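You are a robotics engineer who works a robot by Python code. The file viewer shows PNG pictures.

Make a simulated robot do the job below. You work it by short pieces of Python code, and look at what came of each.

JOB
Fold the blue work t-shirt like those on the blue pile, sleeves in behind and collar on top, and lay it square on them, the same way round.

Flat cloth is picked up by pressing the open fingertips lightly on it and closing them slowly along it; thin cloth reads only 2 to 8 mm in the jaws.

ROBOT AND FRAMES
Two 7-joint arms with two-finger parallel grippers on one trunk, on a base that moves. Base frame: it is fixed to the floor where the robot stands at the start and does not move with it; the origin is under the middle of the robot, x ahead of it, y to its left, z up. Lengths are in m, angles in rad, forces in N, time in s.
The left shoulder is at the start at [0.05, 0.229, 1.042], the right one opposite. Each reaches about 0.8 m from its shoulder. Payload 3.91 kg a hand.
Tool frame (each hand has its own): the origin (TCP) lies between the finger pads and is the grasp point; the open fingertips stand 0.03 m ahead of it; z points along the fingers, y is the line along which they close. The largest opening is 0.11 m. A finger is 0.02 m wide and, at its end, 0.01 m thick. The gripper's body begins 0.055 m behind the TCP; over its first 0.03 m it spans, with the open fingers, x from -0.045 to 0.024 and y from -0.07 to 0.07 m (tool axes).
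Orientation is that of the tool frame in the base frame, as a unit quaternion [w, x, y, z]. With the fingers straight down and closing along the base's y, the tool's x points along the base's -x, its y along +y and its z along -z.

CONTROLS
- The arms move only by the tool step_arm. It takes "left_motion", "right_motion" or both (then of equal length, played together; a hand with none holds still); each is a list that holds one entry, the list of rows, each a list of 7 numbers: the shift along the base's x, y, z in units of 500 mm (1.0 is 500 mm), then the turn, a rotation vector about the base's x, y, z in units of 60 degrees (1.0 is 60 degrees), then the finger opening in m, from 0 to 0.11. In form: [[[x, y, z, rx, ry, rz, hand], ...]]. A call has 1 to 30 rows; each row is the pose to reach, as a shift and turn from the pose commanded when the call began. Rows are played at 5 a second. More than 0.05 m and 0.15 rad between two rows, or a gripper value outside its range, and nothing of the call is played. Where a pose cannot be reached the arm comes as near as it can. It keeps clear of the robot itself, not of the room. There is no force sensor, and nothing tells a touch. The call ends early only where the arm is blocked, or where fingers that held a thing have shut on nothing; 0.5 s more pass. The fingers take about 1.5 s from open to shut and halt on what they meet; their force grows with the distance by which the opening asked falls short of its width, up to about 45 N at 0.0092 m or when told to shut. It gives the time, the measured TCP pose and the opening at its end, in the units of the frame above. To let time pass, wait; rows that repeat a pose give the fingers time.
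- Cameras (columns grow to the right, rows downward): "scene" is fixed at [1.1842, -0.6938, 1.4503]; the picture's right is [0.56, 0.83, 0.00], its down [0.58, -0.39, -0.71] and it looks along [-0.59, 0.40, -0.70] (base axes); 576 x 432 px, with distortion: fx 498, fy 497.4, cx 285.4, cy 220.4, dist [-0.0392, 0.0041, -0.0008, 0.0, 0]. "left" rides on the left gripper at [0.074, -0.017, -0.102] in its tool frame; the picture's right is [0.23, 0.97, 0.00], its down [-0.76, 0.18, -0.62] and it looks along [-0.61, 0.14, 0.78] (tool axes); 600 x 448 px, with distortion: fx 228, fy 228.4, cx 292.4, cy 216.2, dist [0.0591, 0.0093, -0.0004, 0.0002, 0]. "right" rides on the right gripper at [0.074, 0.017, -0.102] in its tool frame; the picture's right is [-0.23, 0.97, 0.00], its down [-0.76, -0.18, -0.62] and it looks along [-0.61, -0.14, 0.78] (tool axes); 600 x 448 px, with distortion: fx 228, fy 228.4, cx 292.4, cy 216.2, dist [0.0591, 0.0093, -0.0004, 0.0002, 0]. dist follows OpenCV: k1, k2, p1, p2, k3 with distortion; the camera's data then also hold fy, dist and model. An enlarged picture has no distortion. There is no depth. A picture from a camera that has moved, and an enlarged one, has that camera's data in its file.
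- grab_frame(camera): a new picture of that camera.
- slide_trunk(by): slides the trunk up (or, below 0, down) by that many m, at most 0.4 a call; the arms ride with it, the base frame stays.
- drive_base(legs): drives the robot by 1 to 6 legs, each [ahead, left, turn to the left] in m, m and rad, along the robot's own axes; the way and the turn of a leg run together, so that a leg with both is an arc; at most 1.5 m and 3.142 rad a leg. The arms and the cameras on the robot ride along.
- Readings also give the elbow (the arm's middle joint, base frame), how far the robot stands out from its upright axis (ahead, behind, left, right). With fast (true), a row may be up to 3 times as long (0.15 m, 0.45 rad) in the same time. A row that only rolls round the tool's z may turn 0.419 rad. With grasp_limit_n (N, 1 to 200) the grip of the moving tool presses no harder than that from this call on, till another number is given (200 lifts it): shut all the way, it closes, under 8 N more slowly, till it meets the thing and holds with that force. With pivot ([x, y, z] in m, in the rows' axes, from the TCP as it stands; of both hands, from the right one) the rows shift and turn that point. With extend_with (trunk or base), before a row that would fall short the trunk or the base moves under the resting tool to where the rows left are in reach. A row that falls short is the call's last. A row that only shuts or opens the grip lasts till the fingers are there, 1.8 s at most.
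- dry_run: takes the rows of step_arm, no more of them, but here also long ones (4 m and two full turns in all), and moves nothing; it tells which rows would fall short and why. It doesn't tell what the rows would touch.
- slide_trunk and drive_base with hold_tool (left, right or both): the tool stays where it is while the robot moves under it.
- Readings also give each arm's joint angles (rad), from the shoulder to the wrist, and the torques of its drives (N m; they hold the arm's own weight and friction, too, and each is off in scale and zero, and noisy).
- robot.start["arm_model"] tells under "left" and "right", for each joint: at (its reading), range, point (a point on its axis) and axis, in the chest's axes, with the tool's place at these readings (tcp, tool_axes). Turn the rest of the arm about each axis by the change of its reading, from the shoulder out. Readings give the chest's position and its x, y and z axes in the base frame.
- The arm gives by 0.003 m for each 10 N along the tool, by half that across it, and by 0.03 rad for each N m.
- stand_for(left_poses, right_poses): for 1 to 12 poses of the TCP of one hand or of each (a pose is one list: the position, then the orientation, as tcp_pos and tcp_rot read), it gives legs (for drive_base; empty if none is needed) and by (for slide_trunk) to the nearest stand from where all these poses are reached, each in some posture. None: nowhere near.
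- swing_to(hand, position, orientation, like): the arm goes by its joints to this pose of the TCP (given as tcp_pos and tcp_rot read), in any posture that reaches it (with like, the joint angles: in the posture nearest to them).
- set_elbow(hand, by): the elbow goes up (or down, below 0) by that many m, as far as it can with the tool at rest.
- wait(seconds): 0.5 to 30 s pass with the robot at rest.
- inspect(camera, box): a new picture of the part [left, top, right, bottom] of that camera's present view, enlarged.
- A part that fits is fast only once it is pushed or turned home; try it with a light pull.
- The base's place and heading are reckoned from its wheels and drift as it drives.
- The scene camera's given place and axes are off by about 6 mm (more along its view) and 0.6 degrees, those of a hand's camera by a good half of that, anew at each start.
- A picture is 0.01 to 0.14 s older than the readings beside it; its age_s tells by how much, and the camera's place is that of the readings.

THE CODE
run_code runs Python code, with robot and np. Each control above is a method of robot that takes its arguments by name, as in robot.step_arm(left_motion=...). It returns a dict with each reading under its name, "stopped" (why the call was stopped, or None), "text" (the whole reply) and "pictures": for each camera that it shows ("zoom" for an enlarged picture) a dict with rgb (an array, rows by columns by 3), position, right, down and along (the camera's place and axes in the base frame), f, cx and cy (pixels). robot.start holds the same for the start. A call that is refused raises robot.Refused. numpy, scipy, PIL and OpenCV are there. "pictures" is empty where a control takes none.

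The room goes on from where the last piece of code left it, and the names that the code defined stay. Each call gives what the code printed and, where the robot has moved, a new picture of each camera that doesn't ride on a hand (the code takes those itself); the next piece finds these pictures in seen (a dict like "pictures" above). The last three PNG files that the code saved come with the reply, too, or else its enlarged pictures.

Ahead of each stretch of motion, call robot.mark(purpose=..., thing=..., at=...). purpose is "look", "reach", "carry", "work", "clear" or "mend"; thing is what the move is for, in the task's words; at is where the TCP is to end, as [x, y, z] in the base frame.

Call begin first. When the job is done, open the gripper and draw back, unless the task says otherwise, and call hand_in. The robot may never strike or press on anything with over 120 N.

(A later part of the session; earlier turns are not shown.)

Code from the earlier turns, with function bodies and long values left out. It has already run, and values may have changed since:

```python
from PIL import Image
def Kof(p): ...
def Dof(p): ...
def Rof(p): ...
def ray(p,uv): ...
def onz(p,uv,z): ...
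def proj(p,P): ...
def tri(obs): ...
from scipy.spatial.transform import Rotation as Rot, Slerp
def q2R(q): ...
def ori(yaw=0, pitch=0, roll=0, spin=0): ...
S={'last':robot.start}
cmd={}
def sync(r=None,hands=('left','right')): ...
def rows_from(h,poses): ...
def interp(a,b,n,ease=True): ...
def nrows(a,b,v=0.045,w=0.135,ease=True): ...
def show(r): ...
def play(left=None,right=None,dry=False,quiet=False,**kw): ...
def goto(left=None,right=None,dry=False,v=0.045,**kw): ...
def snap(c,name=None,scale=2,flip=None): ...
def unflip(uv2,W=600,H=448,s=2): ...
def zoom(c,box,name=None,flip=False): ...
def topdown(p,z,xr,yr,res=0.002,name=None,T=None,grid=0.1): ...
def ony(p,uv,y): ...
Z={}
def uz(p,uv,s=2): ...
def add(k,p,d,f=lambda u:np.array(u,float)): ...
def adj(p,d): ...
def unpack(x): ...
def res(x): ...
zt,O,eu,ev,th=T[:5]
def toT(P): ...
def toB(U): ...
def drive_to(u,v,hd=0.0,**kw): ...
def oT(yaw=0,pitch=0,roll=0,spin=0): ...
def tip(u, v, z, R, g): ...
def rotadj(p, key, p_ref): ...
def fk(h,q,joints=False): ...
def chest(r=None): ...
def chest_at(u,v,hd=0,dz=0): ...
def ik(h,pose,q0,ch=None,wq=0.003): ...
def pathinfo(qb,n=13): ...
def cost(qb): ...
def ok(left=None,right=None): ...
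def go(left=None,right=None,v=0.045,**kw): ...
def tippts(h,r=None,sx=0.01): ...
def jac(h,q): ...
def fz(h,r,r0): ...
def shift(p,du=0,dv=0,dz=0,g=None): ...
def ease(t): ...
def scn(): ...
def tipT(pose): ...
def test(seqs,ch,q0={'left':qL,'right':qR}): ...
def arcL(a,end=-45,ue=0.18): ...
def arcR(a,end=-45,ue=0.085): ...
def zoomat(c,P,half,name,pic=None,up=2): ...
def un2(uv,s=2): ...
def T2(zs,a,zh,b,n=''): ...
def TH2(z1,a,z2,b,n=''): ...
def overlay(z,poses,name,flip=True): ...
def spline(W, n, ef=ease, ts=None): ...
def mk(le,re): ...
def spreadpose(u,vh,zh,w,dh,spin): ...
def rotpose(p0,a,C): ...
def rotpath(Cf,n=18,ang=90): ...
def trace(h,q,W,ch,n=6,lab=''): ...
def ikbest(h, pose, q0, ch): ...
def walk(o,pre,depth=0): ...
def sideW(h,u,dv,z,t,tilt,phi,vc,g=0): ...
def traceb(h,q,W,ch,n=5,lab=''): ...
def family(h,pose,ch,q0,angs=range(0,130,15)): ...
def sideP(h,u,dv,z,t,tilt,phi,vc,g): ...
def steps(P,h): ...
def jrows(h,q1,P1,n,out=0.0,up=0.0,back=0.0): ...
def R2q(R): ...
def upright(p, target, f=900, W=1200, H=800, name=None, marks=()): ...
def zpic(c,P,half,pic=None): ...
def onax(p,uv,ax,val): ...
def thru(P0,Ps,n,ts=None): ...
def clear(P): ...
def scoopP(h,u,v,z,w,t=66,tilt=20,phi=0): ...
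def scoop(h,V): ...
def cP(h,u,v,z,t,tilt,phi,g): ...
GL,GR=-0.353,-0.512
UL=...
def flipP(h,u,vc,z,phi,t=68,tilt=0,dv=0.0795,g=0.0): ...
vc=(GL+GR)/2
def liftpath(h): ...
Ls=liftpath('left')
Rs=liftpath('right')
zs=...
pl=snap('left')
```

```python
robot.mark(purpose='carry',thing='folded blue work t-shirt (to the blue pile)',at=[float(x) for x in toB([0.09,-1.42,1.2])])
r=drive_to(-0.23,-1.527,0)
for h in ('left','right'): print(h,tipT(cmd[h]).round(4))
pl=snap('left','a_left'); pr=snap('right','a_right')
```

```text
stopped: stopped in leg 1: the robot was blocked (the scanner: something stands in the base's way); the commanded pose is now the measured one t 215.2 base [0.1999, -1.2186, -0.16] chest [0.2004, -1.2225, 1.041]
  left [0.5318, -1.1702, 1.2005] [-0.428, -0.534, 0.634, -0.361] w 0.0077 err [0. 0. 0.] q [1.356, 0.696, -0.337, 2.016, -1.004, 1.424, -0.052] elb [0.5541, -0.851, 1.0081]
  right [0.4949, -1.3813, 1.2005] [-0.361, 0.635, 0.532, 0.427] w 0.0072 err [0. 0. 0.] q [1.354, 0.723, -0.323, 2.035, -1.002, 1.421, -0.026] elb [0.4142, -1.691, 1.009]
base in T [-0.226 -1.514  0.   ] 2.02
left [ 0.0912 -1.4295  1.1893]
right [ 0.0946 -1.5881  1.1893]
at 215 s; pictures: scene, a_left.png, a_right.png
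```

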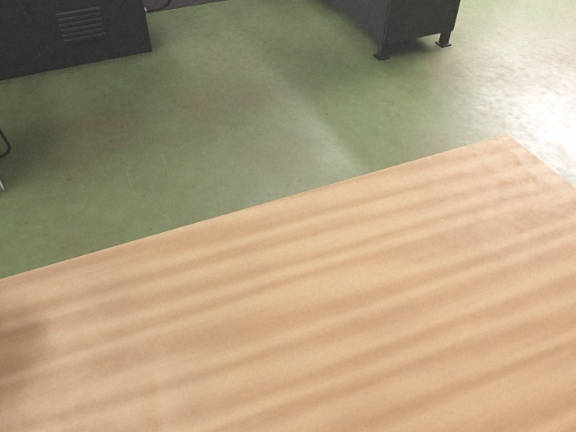

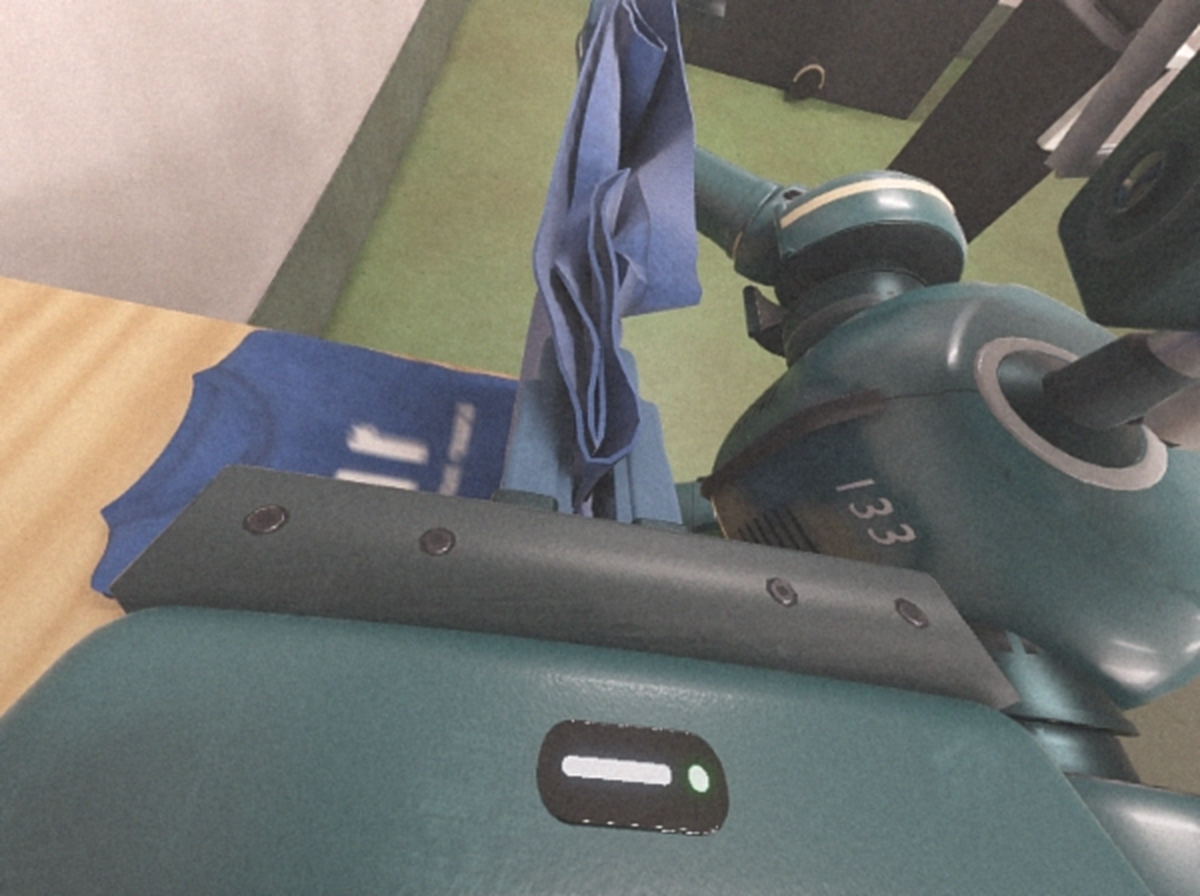

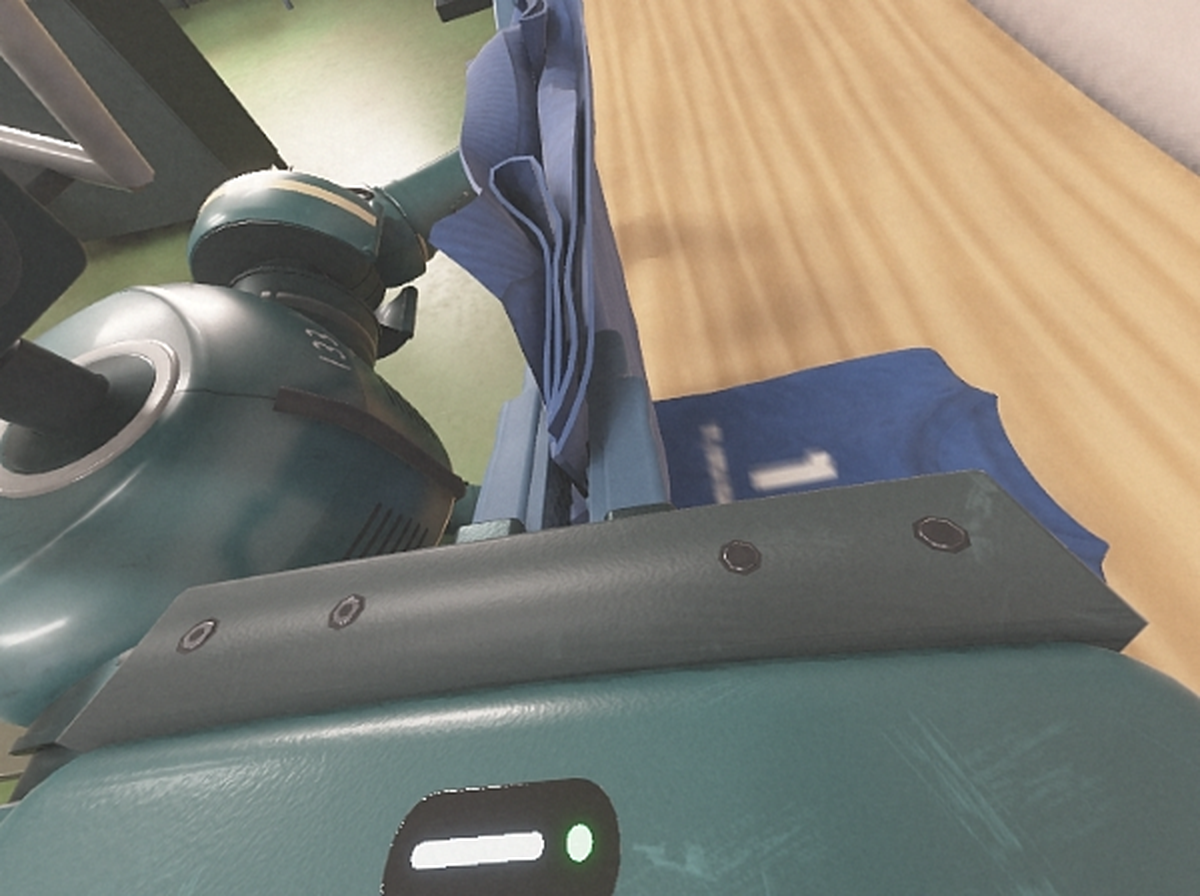

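```python
for n,obs in (('R neck',[(pl,(193/2,373/2)),(pr,(1108/2,547/2))]),('L neck',[(pl,(101/2,512/2)),(pr,(997/2,395/2))])):
    X,e=tri(obs); print(n,toT(X).round(4),np.round(e,4))
zl=zoom('left',[30,140,290,335],'z_l'); zr=zoom('right',[310,140,570,335],'z_r')
A=topdown(zl,0.85,(0.0,0.5),(-1.75,-1.30),0.00075,None,T=toB,grid=0.05)
B=topdown(zr,0.85,(0.0,0.5),(-1.75,-1.30),0.00075,None,T=toB,grid=0.05)
for n in ('z_l','z_r'): Image.open(n+'.png').resize((1200,894),Image.LANCZOS).save(n+'.png')
Image.fromarray(np.hstack([A,B])).save('a_td.png')
```

```text
R neck [ 0.4509 -1.5922  0.8284] [0.0012 0.0012]
L neck [ 0.4447 -1.4417  0.8296] [0.0017 0.0017]
at 215 s; pictures: z_l.png, z_r.png, a_td.png
```

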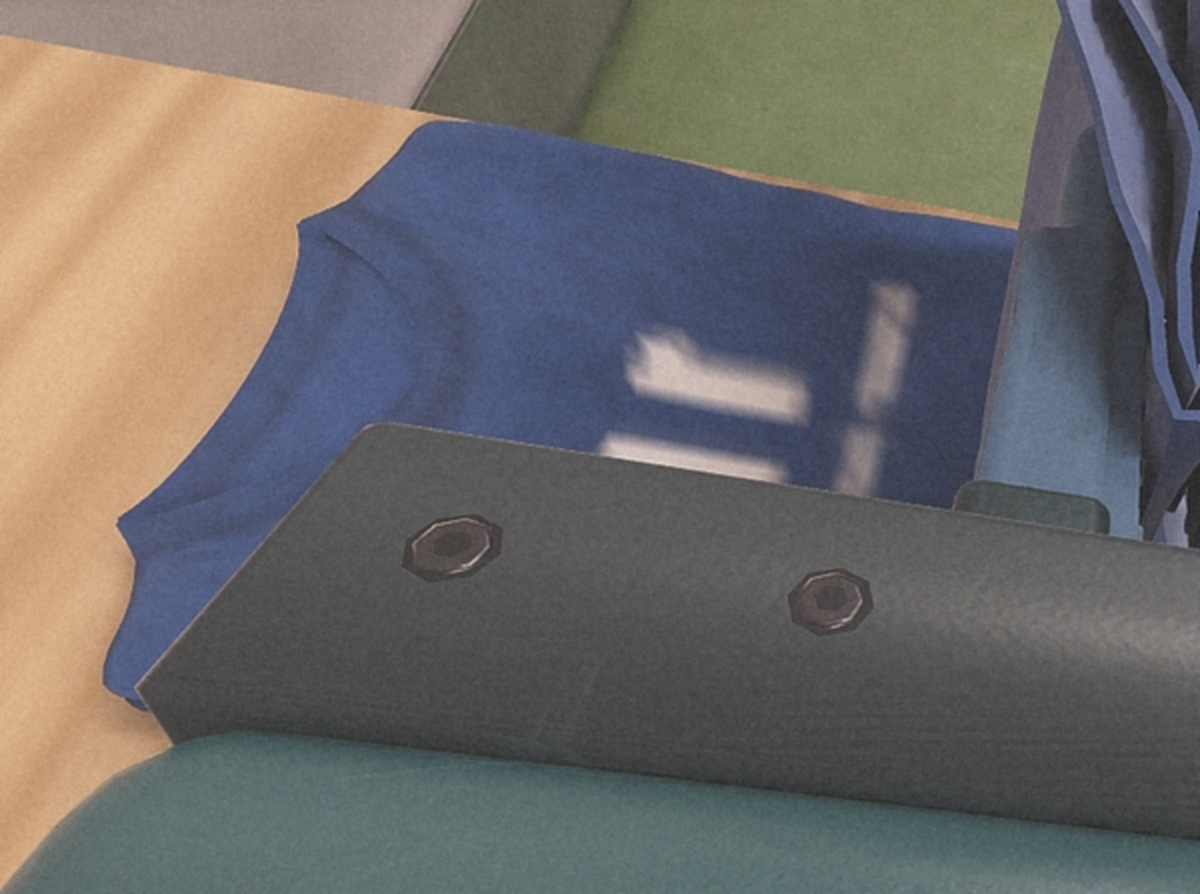

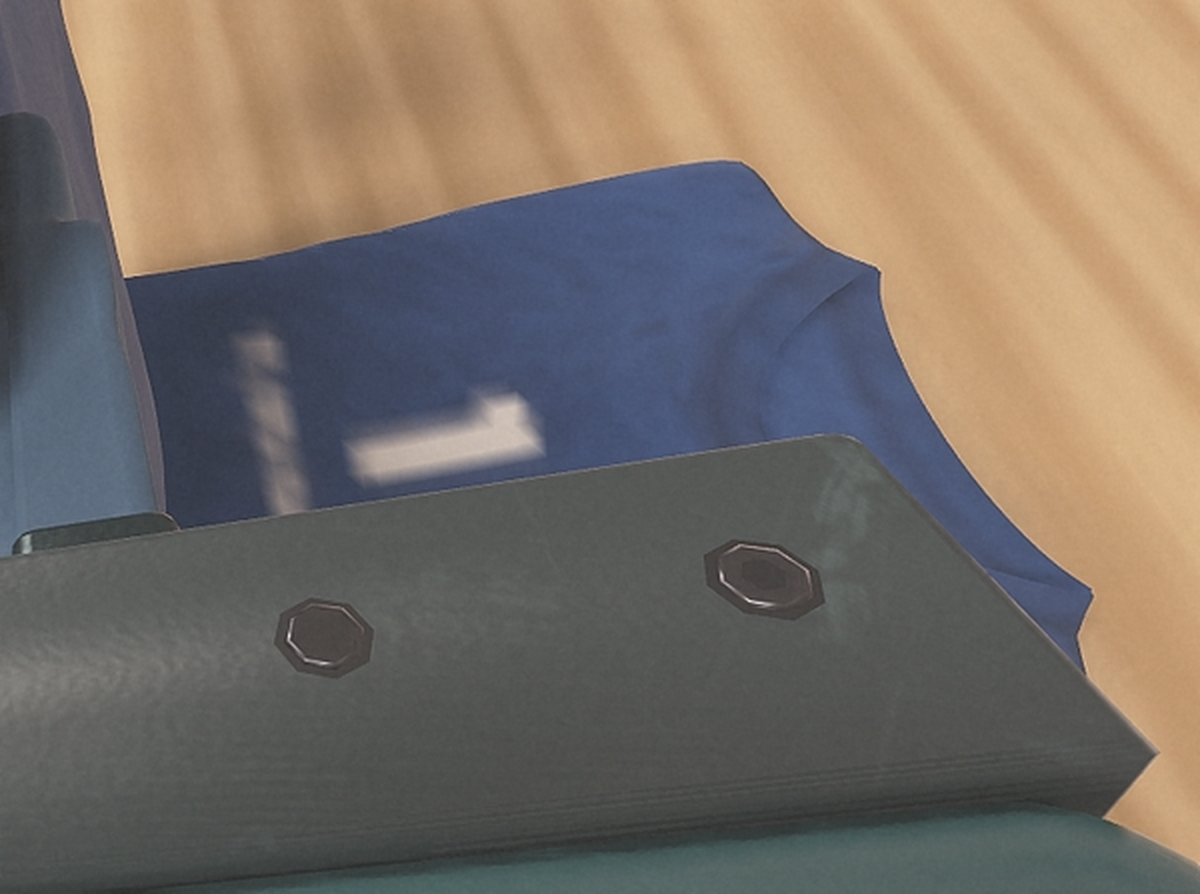

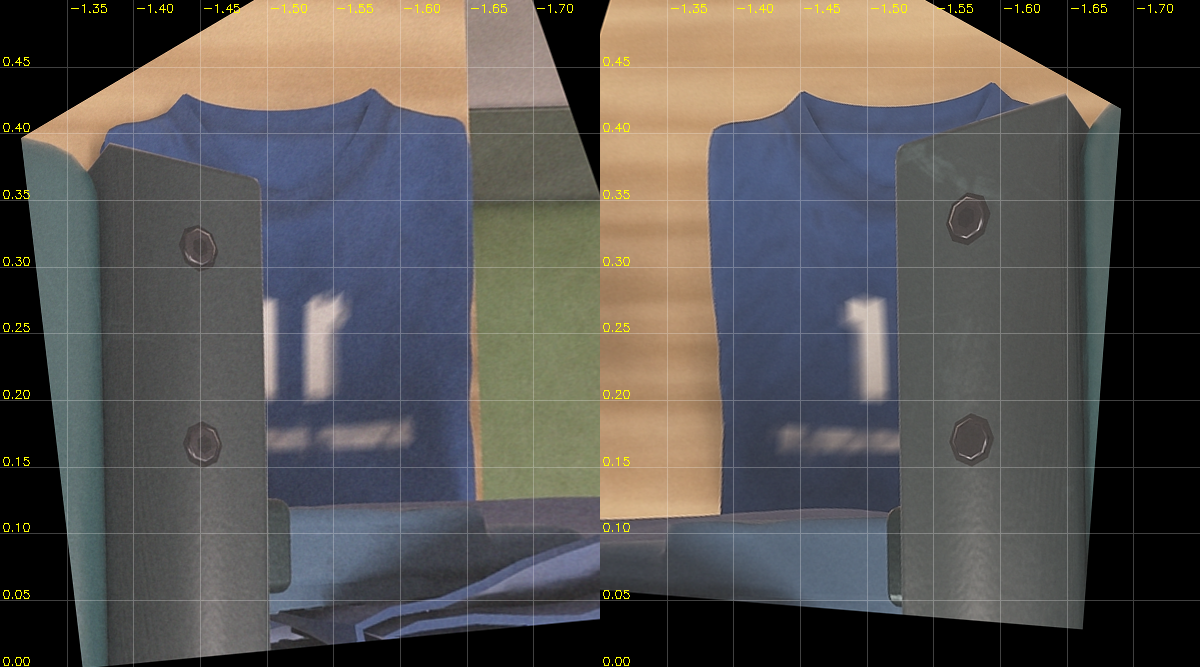

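```python
Image.fromarray(UL['rgb'][170:270,920:1060]).resize((1120,800),Image.LANCZOS).save('b1.png')
for x,(yt,yb) in ((985,(202,238)),(1030,(200,240))):
    a=onax(UL,(x,yt),1,-1.385); b=onax(UL,(x,yb),1,-1.385); print(a.round(3),b.round(3),round(a[2]-b[2],4))
# earlier oblique view of the top shirt (Z['pile2']), points in the doubled picture
old={'foldL':(535,160),'foldR':(157,632),'shL':(1090,535),'shR':(690,830),'neckL':(1023,620),'neckR':(806,774)}
for z in (0.835,0.845,0.855):
    print(z,{k:toT(onz(Z['pile2'],[(p[0]/2,p[1]/2)],z)[0])[:2].round(3).tolist() for k,p in old.items()})
newL={'neckR':(299,221),'neckL':(117,523),'shR':(425,122),'shL':(104,685),'sideR1':(700,165),'sideR2':(1010,229)}
newR={'neckL':(879,270),'neckR':(1092,590),'shL':(742,162),'sideL1':(450,214),'sideL2':(130,277)}
for z in (0.835,0.845):
    print(z,'L',{k:toT(onz(zl,[(p[0]/2,p[1]/2)],z)[0])[:2].round(3).tolist() for k,p in newL.items()})
    print(z,'R',{k:toT(onz(zr,[(p[0]/2,p[1]/2)],z)[0])[:2].round(3).tolist() for k,p in newR.items()})
print('table end',[toT(x).round(3) for x in onz(zl,[(2,18),(205,55),(500,108)],0.797)])
```

```text
[ 0.374 -1.385  0.844] [ 0.367 -1.385  0.791] 0.0522
[ 0.312 -1.385  0.847] [ 0.304 -1.385  0.791] 0.0554
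0.835 {'foldL': [0.086, -1.398], 'foldR': [0.077, -1.674], 'shL': [0.408, -1.403], 'shR': [0.408, -1.68], 'neckL': [0.43, -1.457], 'neckR': [0.428, -1.605]}
0.845 {'foldL': [0.08, -1.393], 'foldR': [0.072, -1.663], 'shL': [0.396, -1.397], 'shR': [0.396, -1.669], 'neckL': [0.417, -1.45], 'neckR': [0.416, -1.596]}
0.855 {'foldL': [0.075, -1.387], 'foldR': [0.066, -1.652], 'shL': [0.384, -1.392], 'shR': [0.384, -1.658], 'neckL': [0.405, -1.444], 'neckR': [0.404, -1.586]}
0.835 L {'neckR': [0.444, -1.587], 'neckL': [0.439, -1.441], 'shR': [0.419, -1.656], 'shL': [0.412, -1.383], 'sideR1': [0.29, -1.665], 'sideR2': [0.129, -1.666]}
0.835 R {'neckL': [0.442, -1.445], 'neckR': [0.449, -1.591], 'shL': [0.413, -1.376], 'sideL1': [0.279, -1.377], 'sideL2': [0.118, -1.381]}
0.845 L {'neckR': [0.437, -1.582], 'neckL': [0.432, -1.438], 'shR': [0.413, -1.649], 'shL': [0.406, -1.381], 'sideR1': [0.286, -1.658], 'sideR2': [0.129, -1.659]}
0.845 R {'neckL': [0.435, -1.45], 'neckR': [0.442, -1.593], 'shL': [0.407, -1.382], 'sideL1': [0.275, -1.383], 'sideL2': [0.118, -1.387]}
table end [array([ 0.645, -1.68 ,  0.797]), array([ 0.454, -1.687,  0.797]), array([ 0.138, -1.7  ,  0.797])]
at 215 s; pictures: b1.png
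```

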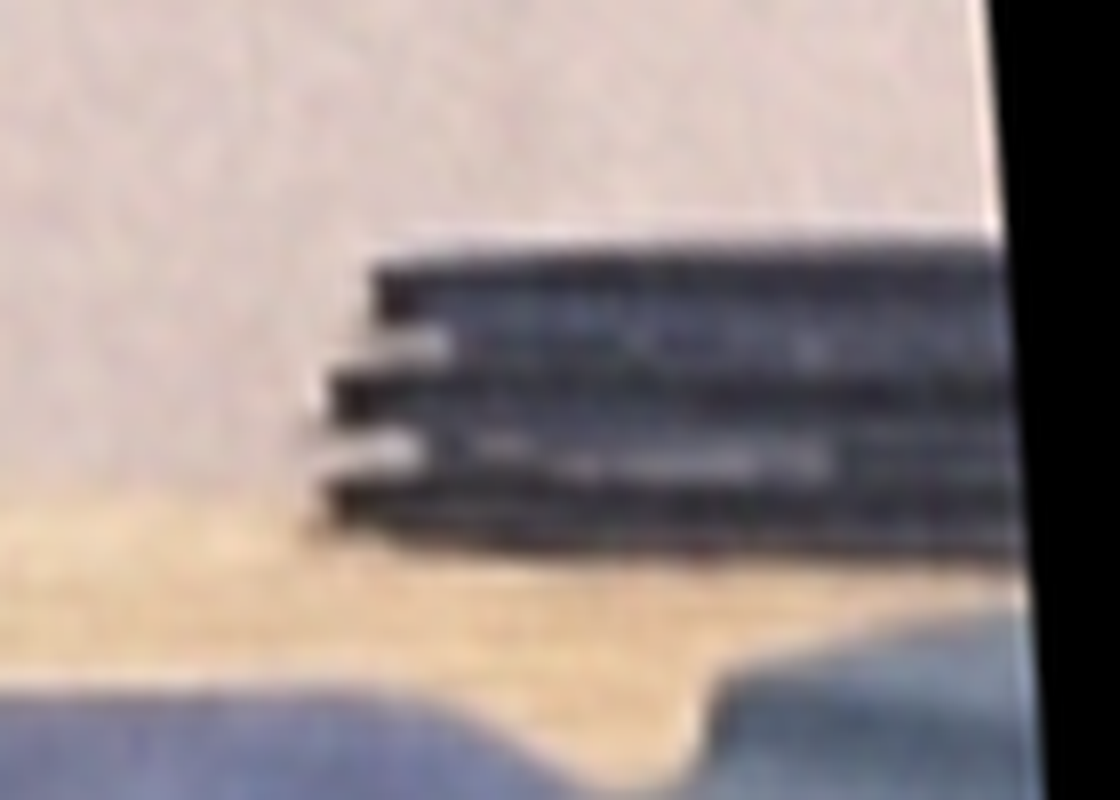

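```python
PY=1.7; PO=np.array([0.25,-1.520])
RP=Rot.from_euler('z',PY,degrees=True)
def p2T(x,y):  # pile axes -> table axes; x reads like u
    return PO+RP.apply([x-PO[0],y,0])[:2]
def T2p(P):
    d=RP.inv().apply([P[0]-PO[0],P[1]-PO[1],0]); return np.array([d[0]+PO[0],d[1],P[2]])
toBp=lambda P:toB(np.c_[PO+RP.apply(np.c_[np.atleast_2d(P)[:,0]-PO[0],np.atleast_2d(P)[:,1],np.zeros(len(np.atleast_2d(P)))])[:,:2],np.atleast_2d(P)[:,2]])
def layP(h,x,z,phi,tilt=0,untw=0,dv=0.0795,g=0.0,y=0.0):
    s=1 if h=='right' else -1
    R=RP*flipP(h,0,0,0,phi,t=68+untw,tilt=tilt)[1]
    return tip(*p2T(x,y-s*dv),z,R,g)
print([T2p(tipT(cmd[h])).round(4) for h in ('left','right')])
WLAY=[(0.080,1.150,92,0,0,0.0795),(0.140,1.108,102,0,0,0.0795),(0.210,1.058,114,1,0,0.0795),(0.268,1.005,126,3,1,0.079),(0.312,0.958,138,6,3,0.078),(0.350,0.910,153,11,7,0.076),(0.378,0.872,170,15,12,0.074)]
for h in ('left','right'):
    q=np.array(S['last'][h+'_joint angles']); P0=cmd[h]
    for w in WLAY:
        P1=layP(h,*w)
        for p in interp(P0,P1,4,False): q,e=ik(h,p,q,chest())
        P0=P1; ch=chest(); pts=fk(h,q,True)[2]
        body=min(toT(p[0]+p[1].apply([x,y,z]))[2] for x in(-0.026,0.026) for y in(-0.07,0.07) for z in(-0.055,-0.085))
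        print(h,w[:3],q.round(2),round(e,4),'elb',toT(ch[0]+ch[1]@pts[3]).round(2),'reach %.3f'%np.linalg.norm(pts[5]-pts[1]),'body z %.3f'%body)
Ls=thru(cmd['left'],[layP('left',*w) for w in WLAY],28); Rs=thru(cmd['right'],[layP('right',*w) for w in WLAY],28)
print(steps(Ls,'left'),ok(Ls,Rs))
```

```text
[array([0.0939, 0.0951, 1.1893]), array([ 0.0926, -0.0635,  1.1893])]
left (0.08, 1.15, 92) [ 1.24  0.72 -0.34  2.16 -1.04  1.34 -0.01] 0.0 elb [ 0.04 -1.08  0.98] reach 0.324 body z 1.155
left (0.14, 1.108, 102) [ 1.13  0.68 -0.42  1.99 -1.05  1.38 -0.12] 0.0 elb [ 0.04 -1.09  0.95] reach 0.366 body z 1.101
left (0.21, 1.058, 114) [ 1.09  0.6  -0.52  1.71 -1.06  1.46 -0.22] 0.0 elb [ 0.05 -1.11  0.94] reach 0.431 body z 1.038
left (0.268, 1.005, 126) [ 1.1   0.51 -0.6   1.4  -1.06  1.54 -0.29] 0.0 elb [ 0.07 -1.14  0.93] reach 0.492 body z 0.974
left (0.312, 0.958, 138) [ 1.13  0.42 -0.66  1.1  -1.07  1.6  -0.32] 0.0 elb [ 0.08 -1.16  0.93] reach 0.541 body z 0.919
left (0.35, 0.91, 153) [ 1.17  0.31 -0.72  0.78 -1.09  1.64 -0.29] 0.0 elb [ 0.1  -1.19  0.94] reach 0.579 body z 0.865
left (0.378, 0.872, 170) [ 1.21  0.23 -0.75  0.51 -1.09  1.62 -0.18] 0.0 elb [ 0.11 -1.22  0.95] reach 0.600 body z 0.826
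right (0.08, 1.15, 92) [ 1.17  0.8  -0.23  2.14 -0.95  1.4  -0.07] 0.0 elb [ 0.05 -1.96  0.97] reach 0.327 body z 1.155
right (0.14, 1.108, 102) [ 1.07  0.76 -0.32  1.98 -0.99  1.44 -0.16] 0.0 elb [ 0.05 -1.94  0.95] reach 0.368 body z 1.101
right (0.21, 1.058, 114) [ 1.05  0.67 -0.44  1.7  -1.01  1.53 -0.25] 0.0 elb [ 0.07 -1.92  0.93] reach 0.433 body z 1.038
right (0.268, 1.005, 126) [ 1.07  0.57 -0.54  1.4  -1.04  1.61 -0.31] 0.0 elb [ 0.08 -1.89  0.93] reach 0.493 body z 0.974
right (0.312, 0.958, 138) [ 1.11  0.48 -0.61  1.1  -1.06  1.67 -0.34] 0.0 elb [ 0.1  -1.87  0.93] reach 0.541 body z 0.919
right (0.35, 0.91, 153) [ 1.16  0.38 -0.67  0.78 -1.09  1.7  -0.31] 0.0 elb [ 0.11 -1.84  0.94] reach 0.579 body z 0.865
right (0.378, 0.872, 170) [ 1.2   0.29 -0.71  0.51 -1.11  1.68 -0.19] 0.0 elb [ 0.12 -1.81  0.95] reach 0.600 body z 0.826
(np.float64(0.029), 0.074) True
at 215 s; pictures: scene
```

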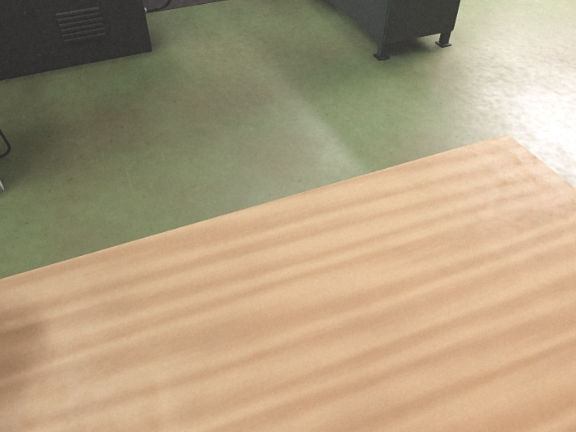

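```python
W1=[(0.086,1.150,92,0,0,0.0795),(0.138,1.110,102,0,0,0.0795),(0.207,1.058,114,1,0,0.0795),(0.266,1.005,126,3,1,0.079)]
Ls=thru(cmd['left'],[layP('left',*w,y=-0.002) for w in W1],17,[0,0.22,0.48,0.75,1]); Rs=thru(cmd['right'],[layP('right',*w,y=-0.002) for w in W1],17,[0,0.22,0.48,0.75,1])
print(steps(Ls,'left'))
if ok(Ls,Rs):
    robot.mark(purpose='carry',thing='folded blue work t-shirt (lay it on the blue pile)',at=[float(x) for x in layP('left',*WLAY[-1])[0]])
    play(Ls,Rs)
    pl=snap('left','a_left'); pr=snap('right','a_right')
    A=topdown(pl,0.855,(0.0,0.5),(-0.225,0.225),0.00075,None,T=toBp,grid=0.05)
    B=topdown(pr,0.855,(0.0,0.5),(-0.225,0.225),0.00075,None,T=toBp,grid=0.05)
    Image.fromarray(np.hstack([A,B])).save('a_td.png')
```

```text
(np.float64(0.025), 0.058)
stopped: None t 219.1 base [0.1999, -1.2186, -0.16] chest [0.2003, -1.2224, 1.041]
  left [0.7042, -1.2178, 1.0144] [0.557, 0.65, -0.495, 0.147] w 0.0077 err [-0.0003 -0.     -0.0008] q [1.094, 0.517, -0.611, 1.414, -1.049, 1.527, -0.293] elb [0.5579, -0.9028, 0.929]
  right [0.6688, -1.4276, 1.0154] [-0.522, 0.726, 0.38, 0.238] w 0.0072 err [-0.0006  0.0003  0.0002] q [1.065, 0.586, -0.545, 1.412, -1.025, 1.597, -0.312] elb [0.4239, -1.6549, 0.9281]
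at 219 s; pictures: scene, a_left.png, a_right.png, a_td.png
```

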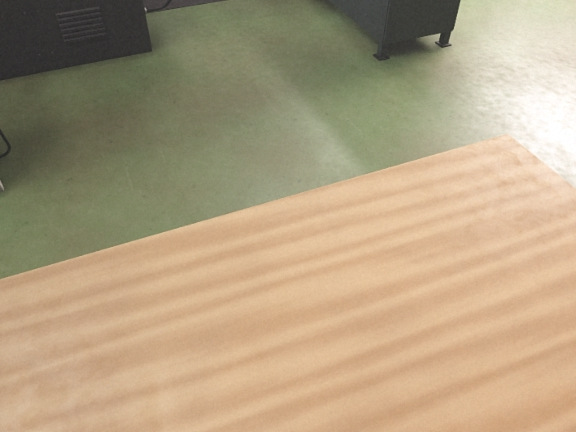

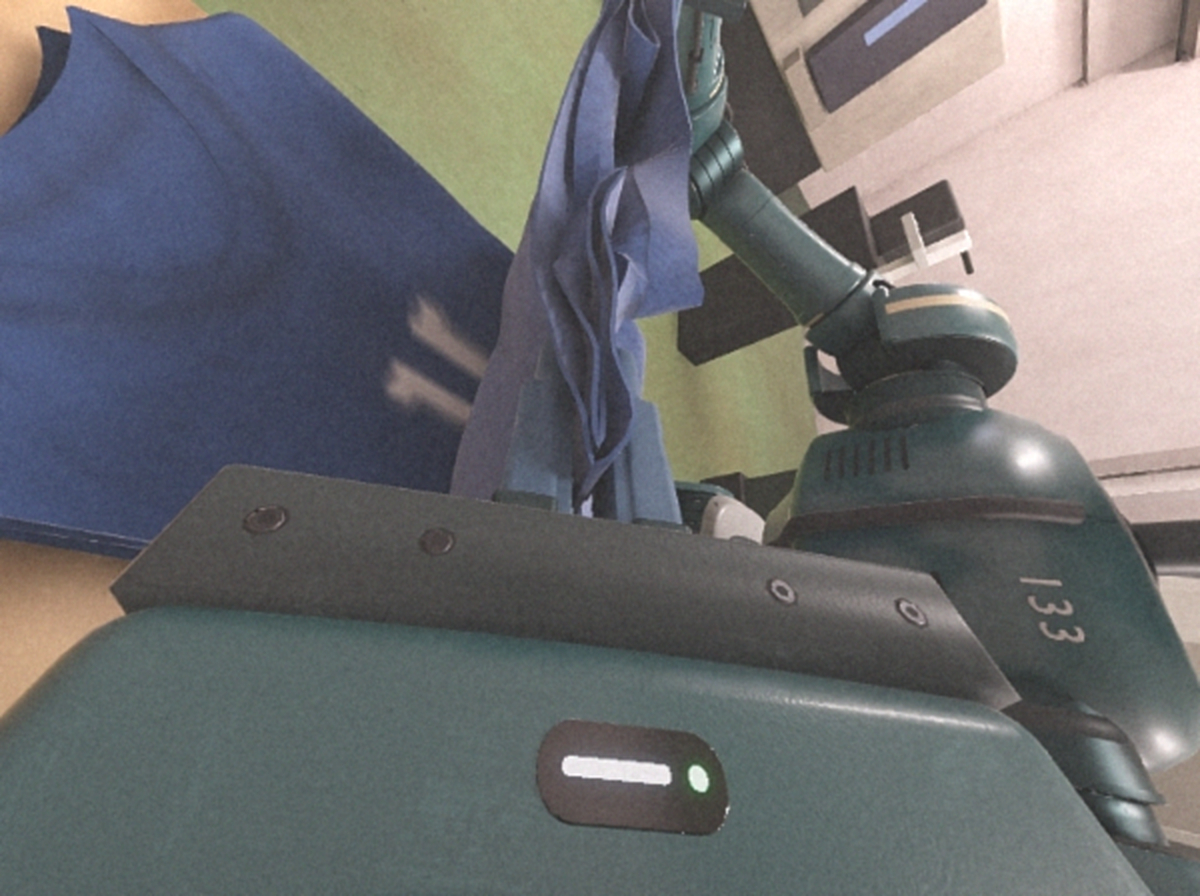

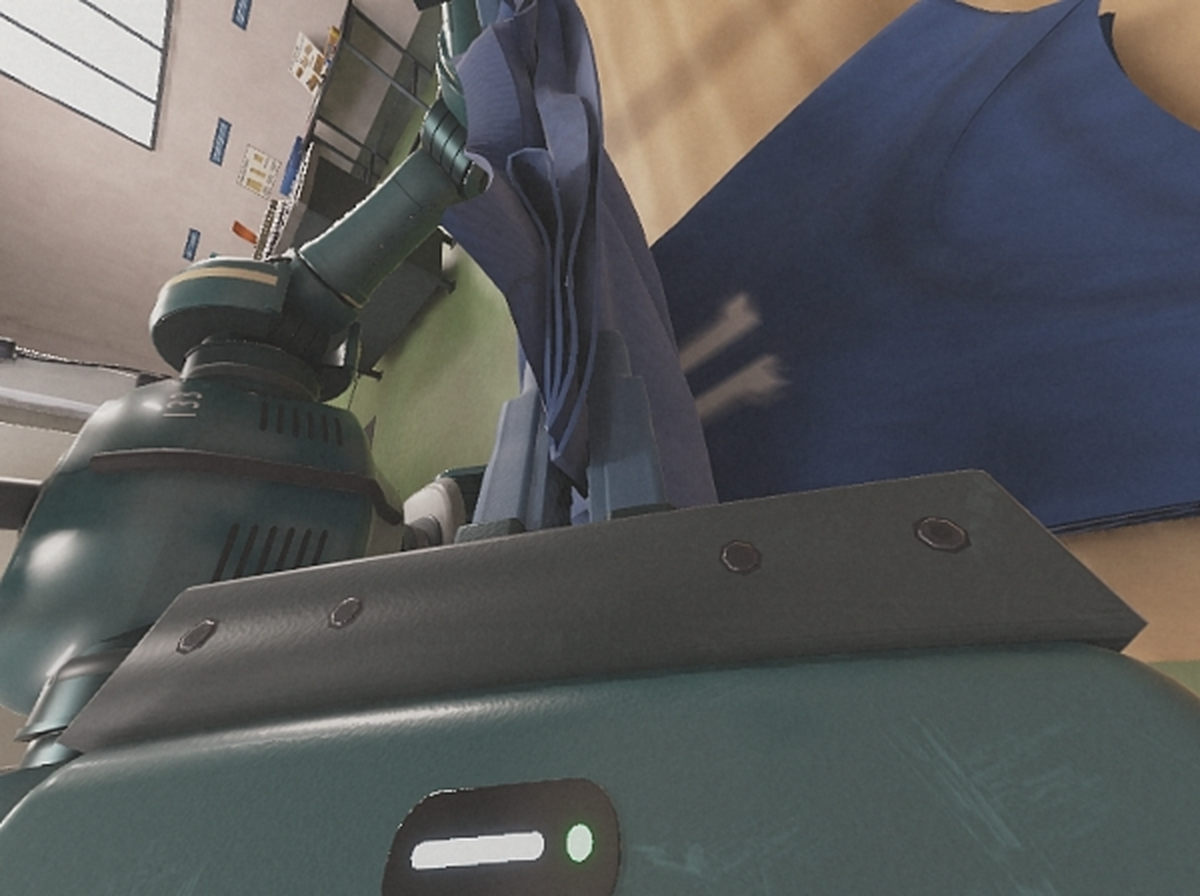

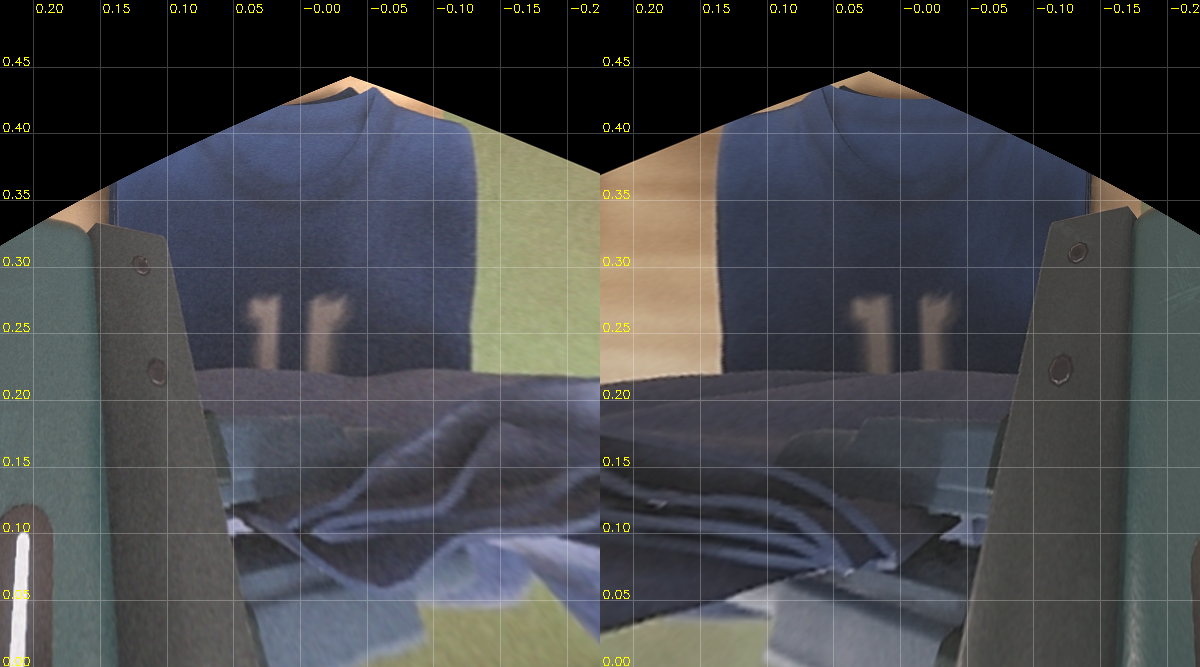

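```python
W2=[(0.300,0.968,128,4,2,0.079),(0.332,0.928,131,6,3,0.078)]
Ls=thru(cmd['left'],[layP('left',*w,y=-0.001) for w in W2],6); Rs=thru(cmd['right'],[layP('right',*w,y=-0.001) for w in W2],6)
print(steps(Ls,'left'))
if ok(Ls,Rs):
    play(Ls,Rs)
    pl=snap('left'); pr=snap('right')
    UL=upright(pl,[*p2T(0.16,0),0.87],650,name='u_l'); UR=upright(pr,[*p2T(0.16,0),0.87],650,name='u_r')
    A=topdown(pl,0.865,(0.0,0.5),(-0.225,0.225),0.00075,None,T=toBp,grid=0.05)
    B=topdown(pr,0.865,(0.0,0.5),(-0.225,0.225),0.00075,None,T=toBp,grid=0.05)
    Image.fromarray(np.hstack([A,B])).save('a_td.png')
```

```text
(np.float64(0.021), 0.021)
stopped: None t 220.9 base [0.1999, -1.2186, -0.16] chest [0.2003, -1.2225, 1.041]
  left [0.7693, -1.2285, 0.9388] [0.56, 0.672, -0.468, 0.126] w 0.0077 err [-0.0003  0.0002  0.0004] q [1.131, 0.382, -0.689, 0.995, -1.112, 1.595, -0.531] elb [0.5702, -0.9448, 0.9309]
  right [0.7344, -1.4365, 0.9387] [-0.53, 0.74, 0.352, 0.217] w 0.0072 err [-0.0004  0.0002  0.0003] q [1.112, 0.447, -0.637, 0.997, -1.11, 1.66, -0.548] elb [0.4528, -1.62, 0.929]
at 221 s; pictures: scene, u_l.png, u_r.png, a_td.png
```

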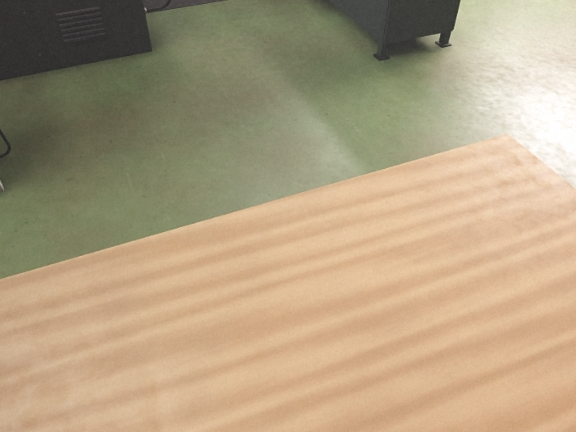

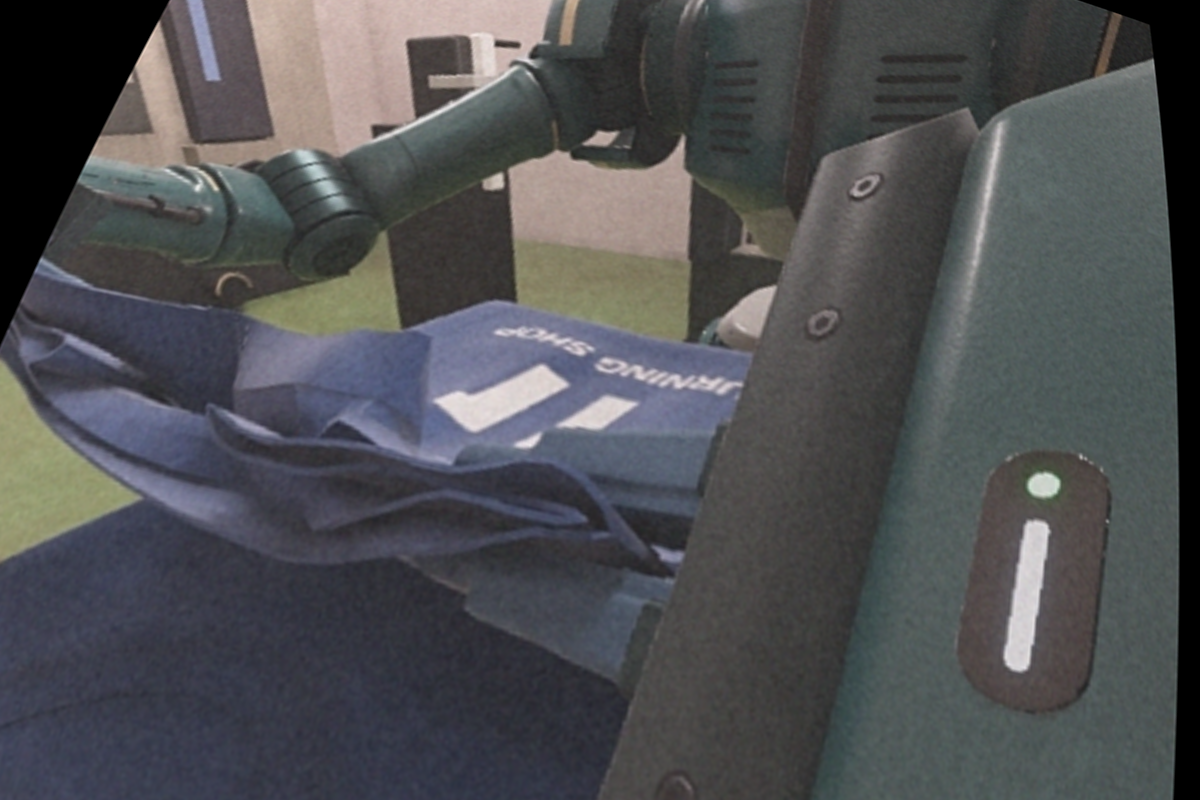

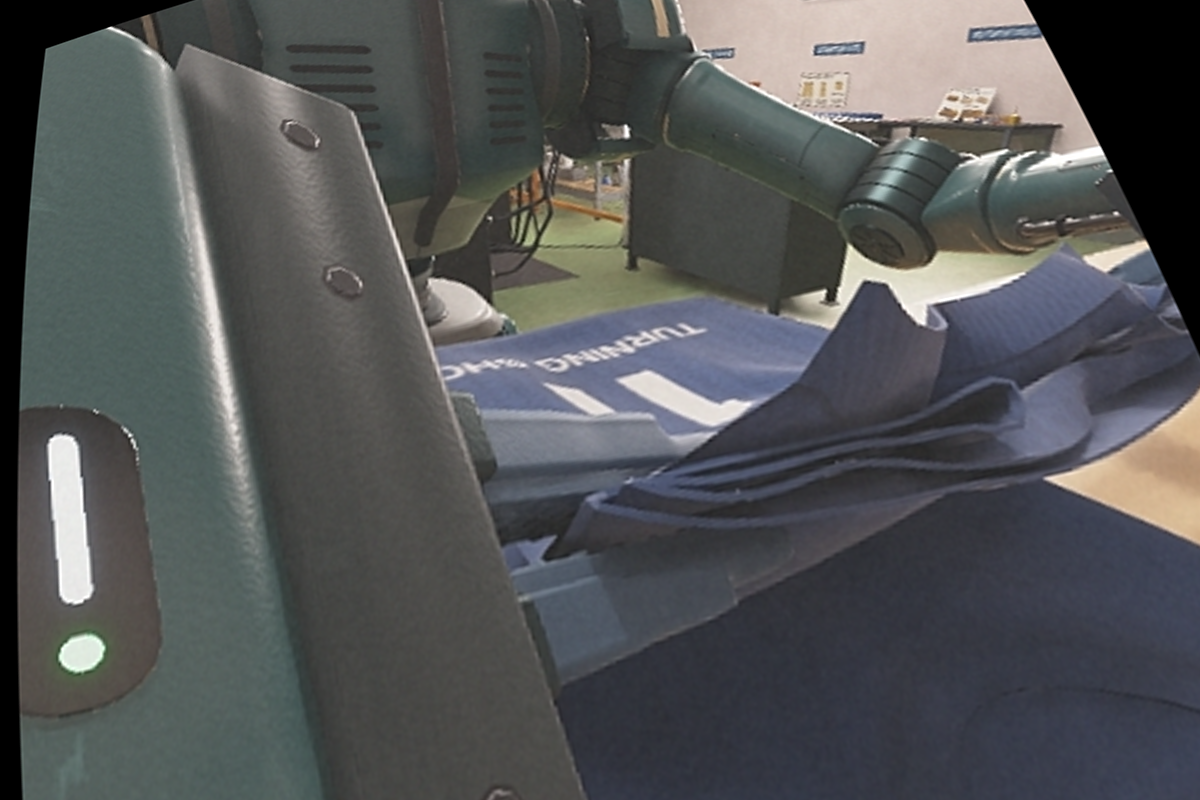

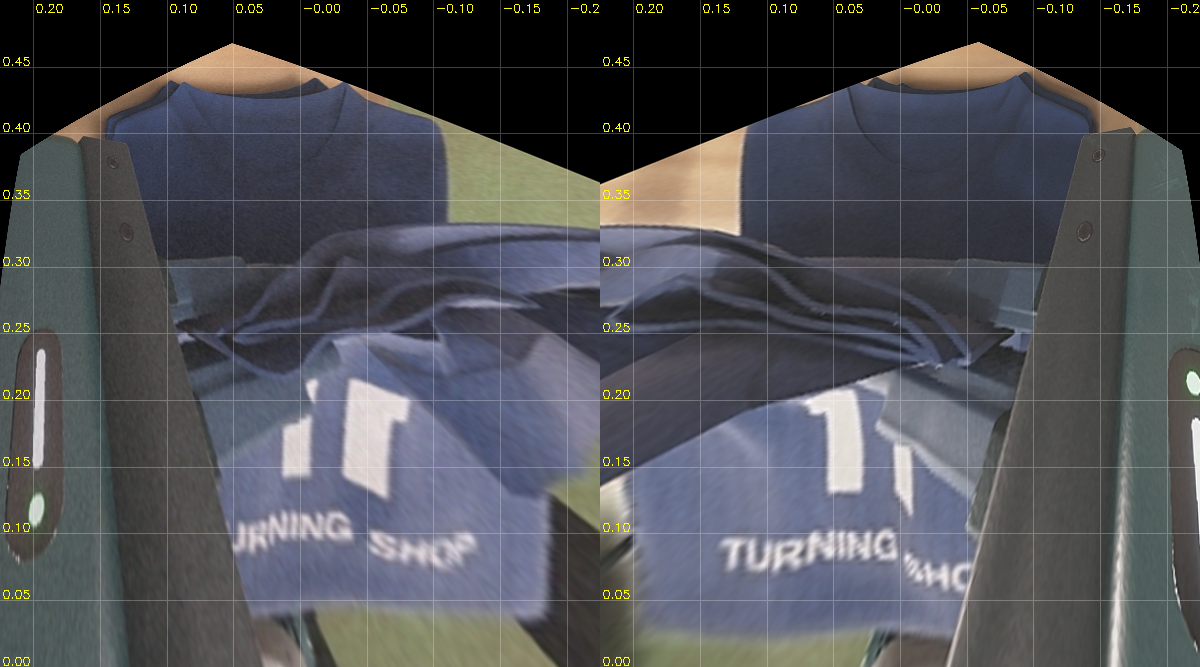

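```python
zl=zpic('left',[*p2T(0.13,-0.03),0.88],75,pl); zr=zpic('right',[*p2T(0.13,0.03),0.88],75,pr)
VL_=upright(zl,[*p2T(0.13,-0.03),0.88],1700,name='u_l'); VR_=upright(zr,[*p2T(0.13,0.03),0.88],1700,name='u_r')
print(T2p(toT(pl['position'])).round(3),T2p(toT(pr['position'])).round(3))
```

```text
[0.418 0.17  1.015] [ 0.417 -0.172  1.014]
at 222 s; pictures: u_l.png, u_r.png
```

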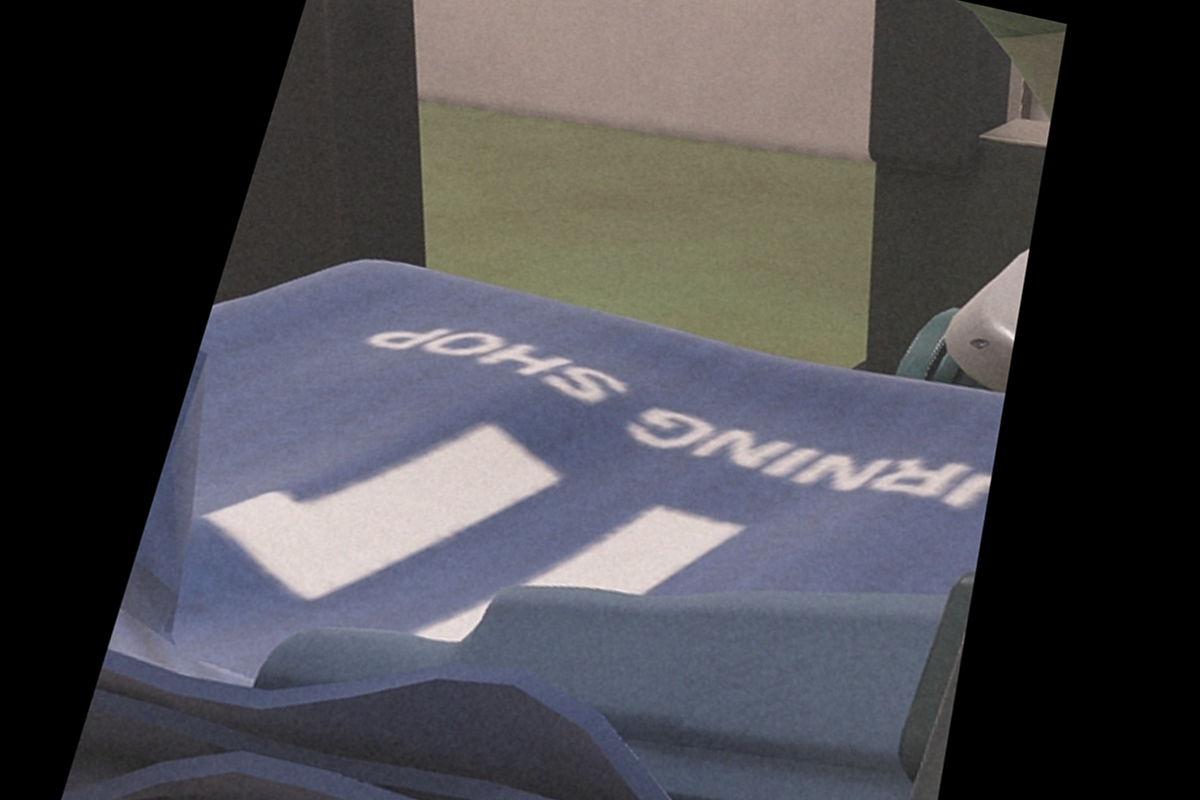

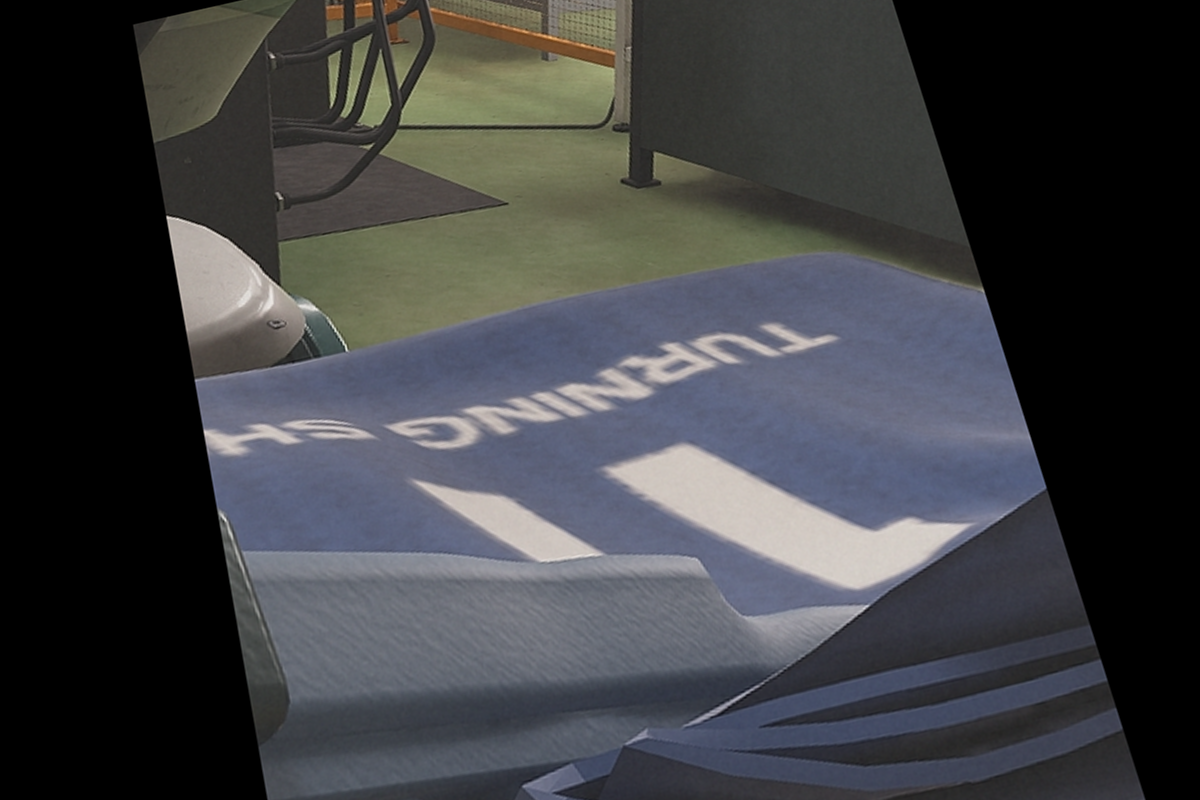

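```python
for n,a,b in (('1R bottom right',(494,424),(411,479)),('1R bottom left',(560,480),(502,494)),('1L bottom right',(657,506),(601,469)),('1L bottom left',(746,526),(688,443))):
    X,e=tri([(VL_,a),(VR_,b)]); print(n,T2p(toT(X)).round(4),np.round(e,4))
for z in (0.875,0.882,0.889):
    print(z,'R corner',T2p(toT(onz(VL_,[(372,260)],z)[0])).round(3),'R side',T2p(toT(onz(VL_,[(215,305)],z)[0])).round(3),'L corner',T2p(toT(onz(VR_,[(835,253)],z)[0])).round(3),'L side',T2p(toT(onz(VR_,[(980,290)],z)[0])).round(3),'mid',T2p(toT(onz(VL_,[(760,355)],z)[0])).round(3))
```

```text
1R bottom right [ 0.1615 -0.0342  0.886 ] [0.0022 0.0022]
1R bottom left [ 0.1636 -0.0158  0.8789] [0.0023 0.0023]
1L bottom right [0.1636 0.0073 0.8787] [0.002 0.002]
1L bottom left [0.165  0.028  0.8802] [0.0017 0.0017]
0.875 R corner [ 0.063 -0.157  0.875] R side [ 0.12  -0.163  0.875] L corner [0.059 0.165 0.875] L side [0.11  0.172 0.875] mid [ 0.071 -0.023  0.875]
0.882 R corner [ 0.081 -0.141  0.882] R side [ 0.135 -0.146  0.882] L corner [0.077 0.148 0.882] L side [0.125 0.155 0.882] mid [ 0.089 -0.013  0.882]
0.889 R corner [ 0.099 -0.124  0.889] R side [ 0.15  -0.129  0.889] L corner [0.095 0.131 0.889] L side [0.141 0.138 0.889] mid [ 0.106 -0.003  0.889]
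at 222 s; pictures: none, as the robot has not moved
```

```python
W3=[(0.356,0.900,150,10,7,0.0765),(0.376,0.873,170,15,11,0.075)]
Ls=thru(cmd['left'],[layP('left',*w,y=-0.003) for w in W3],8); Rs=thru(cmd['right'],[layP('right',*w,y=-0.003) for w in W3],8)
print(steps(Ls,'left'))
if ok(Ls,Rs):
    rb=S['last']; r=play(Ls,Rs)
    pl=snap('left'); pr=snap('right')
    UL=upright(pl,[*p2T(0.36,0.03),0.87],560,name='u_l'); UR=upright(pr,[*p2T(0.36,-0.03),0.87],560,name='u_r')
    print(T2p(toT(pl['position'])).round(3),T2p(toT(pr['position'])).round(3))
```

```text
(np.float64(0.012), 0.112)
stopped: None t 223.7 base [0.1999, -1.2186, -0.16] chest [0.2003, -1.2225, 1.041]
  left [0.8109, -1.2404, 0.882] [0.595, 0.774, -0.21, -0.054] w 0.0077 err [-0.0006 -0.0004  0.0003] q [1.222, 0.22, -0.766, 0.496, -1.079, 1.635, -0.192] elb [0.5829, -0.9969, 0.9499]
  right [0.7772, -1.4432, 0.8818] [-0.593, 0.8, 0.079, 0.044] w 0.007 err [-0.0002  0.0004  0.0001] q [1.215, 0.291, -0.73, 0.492, -1.096, 1.702, -0.206] elb [0.485, -1.577, 0.9502]
[0.475 0.183 0.908] [ 0.475 -0.188  0.908]
at 224 s; pictures: scene, u_l.png, u_r.png
```

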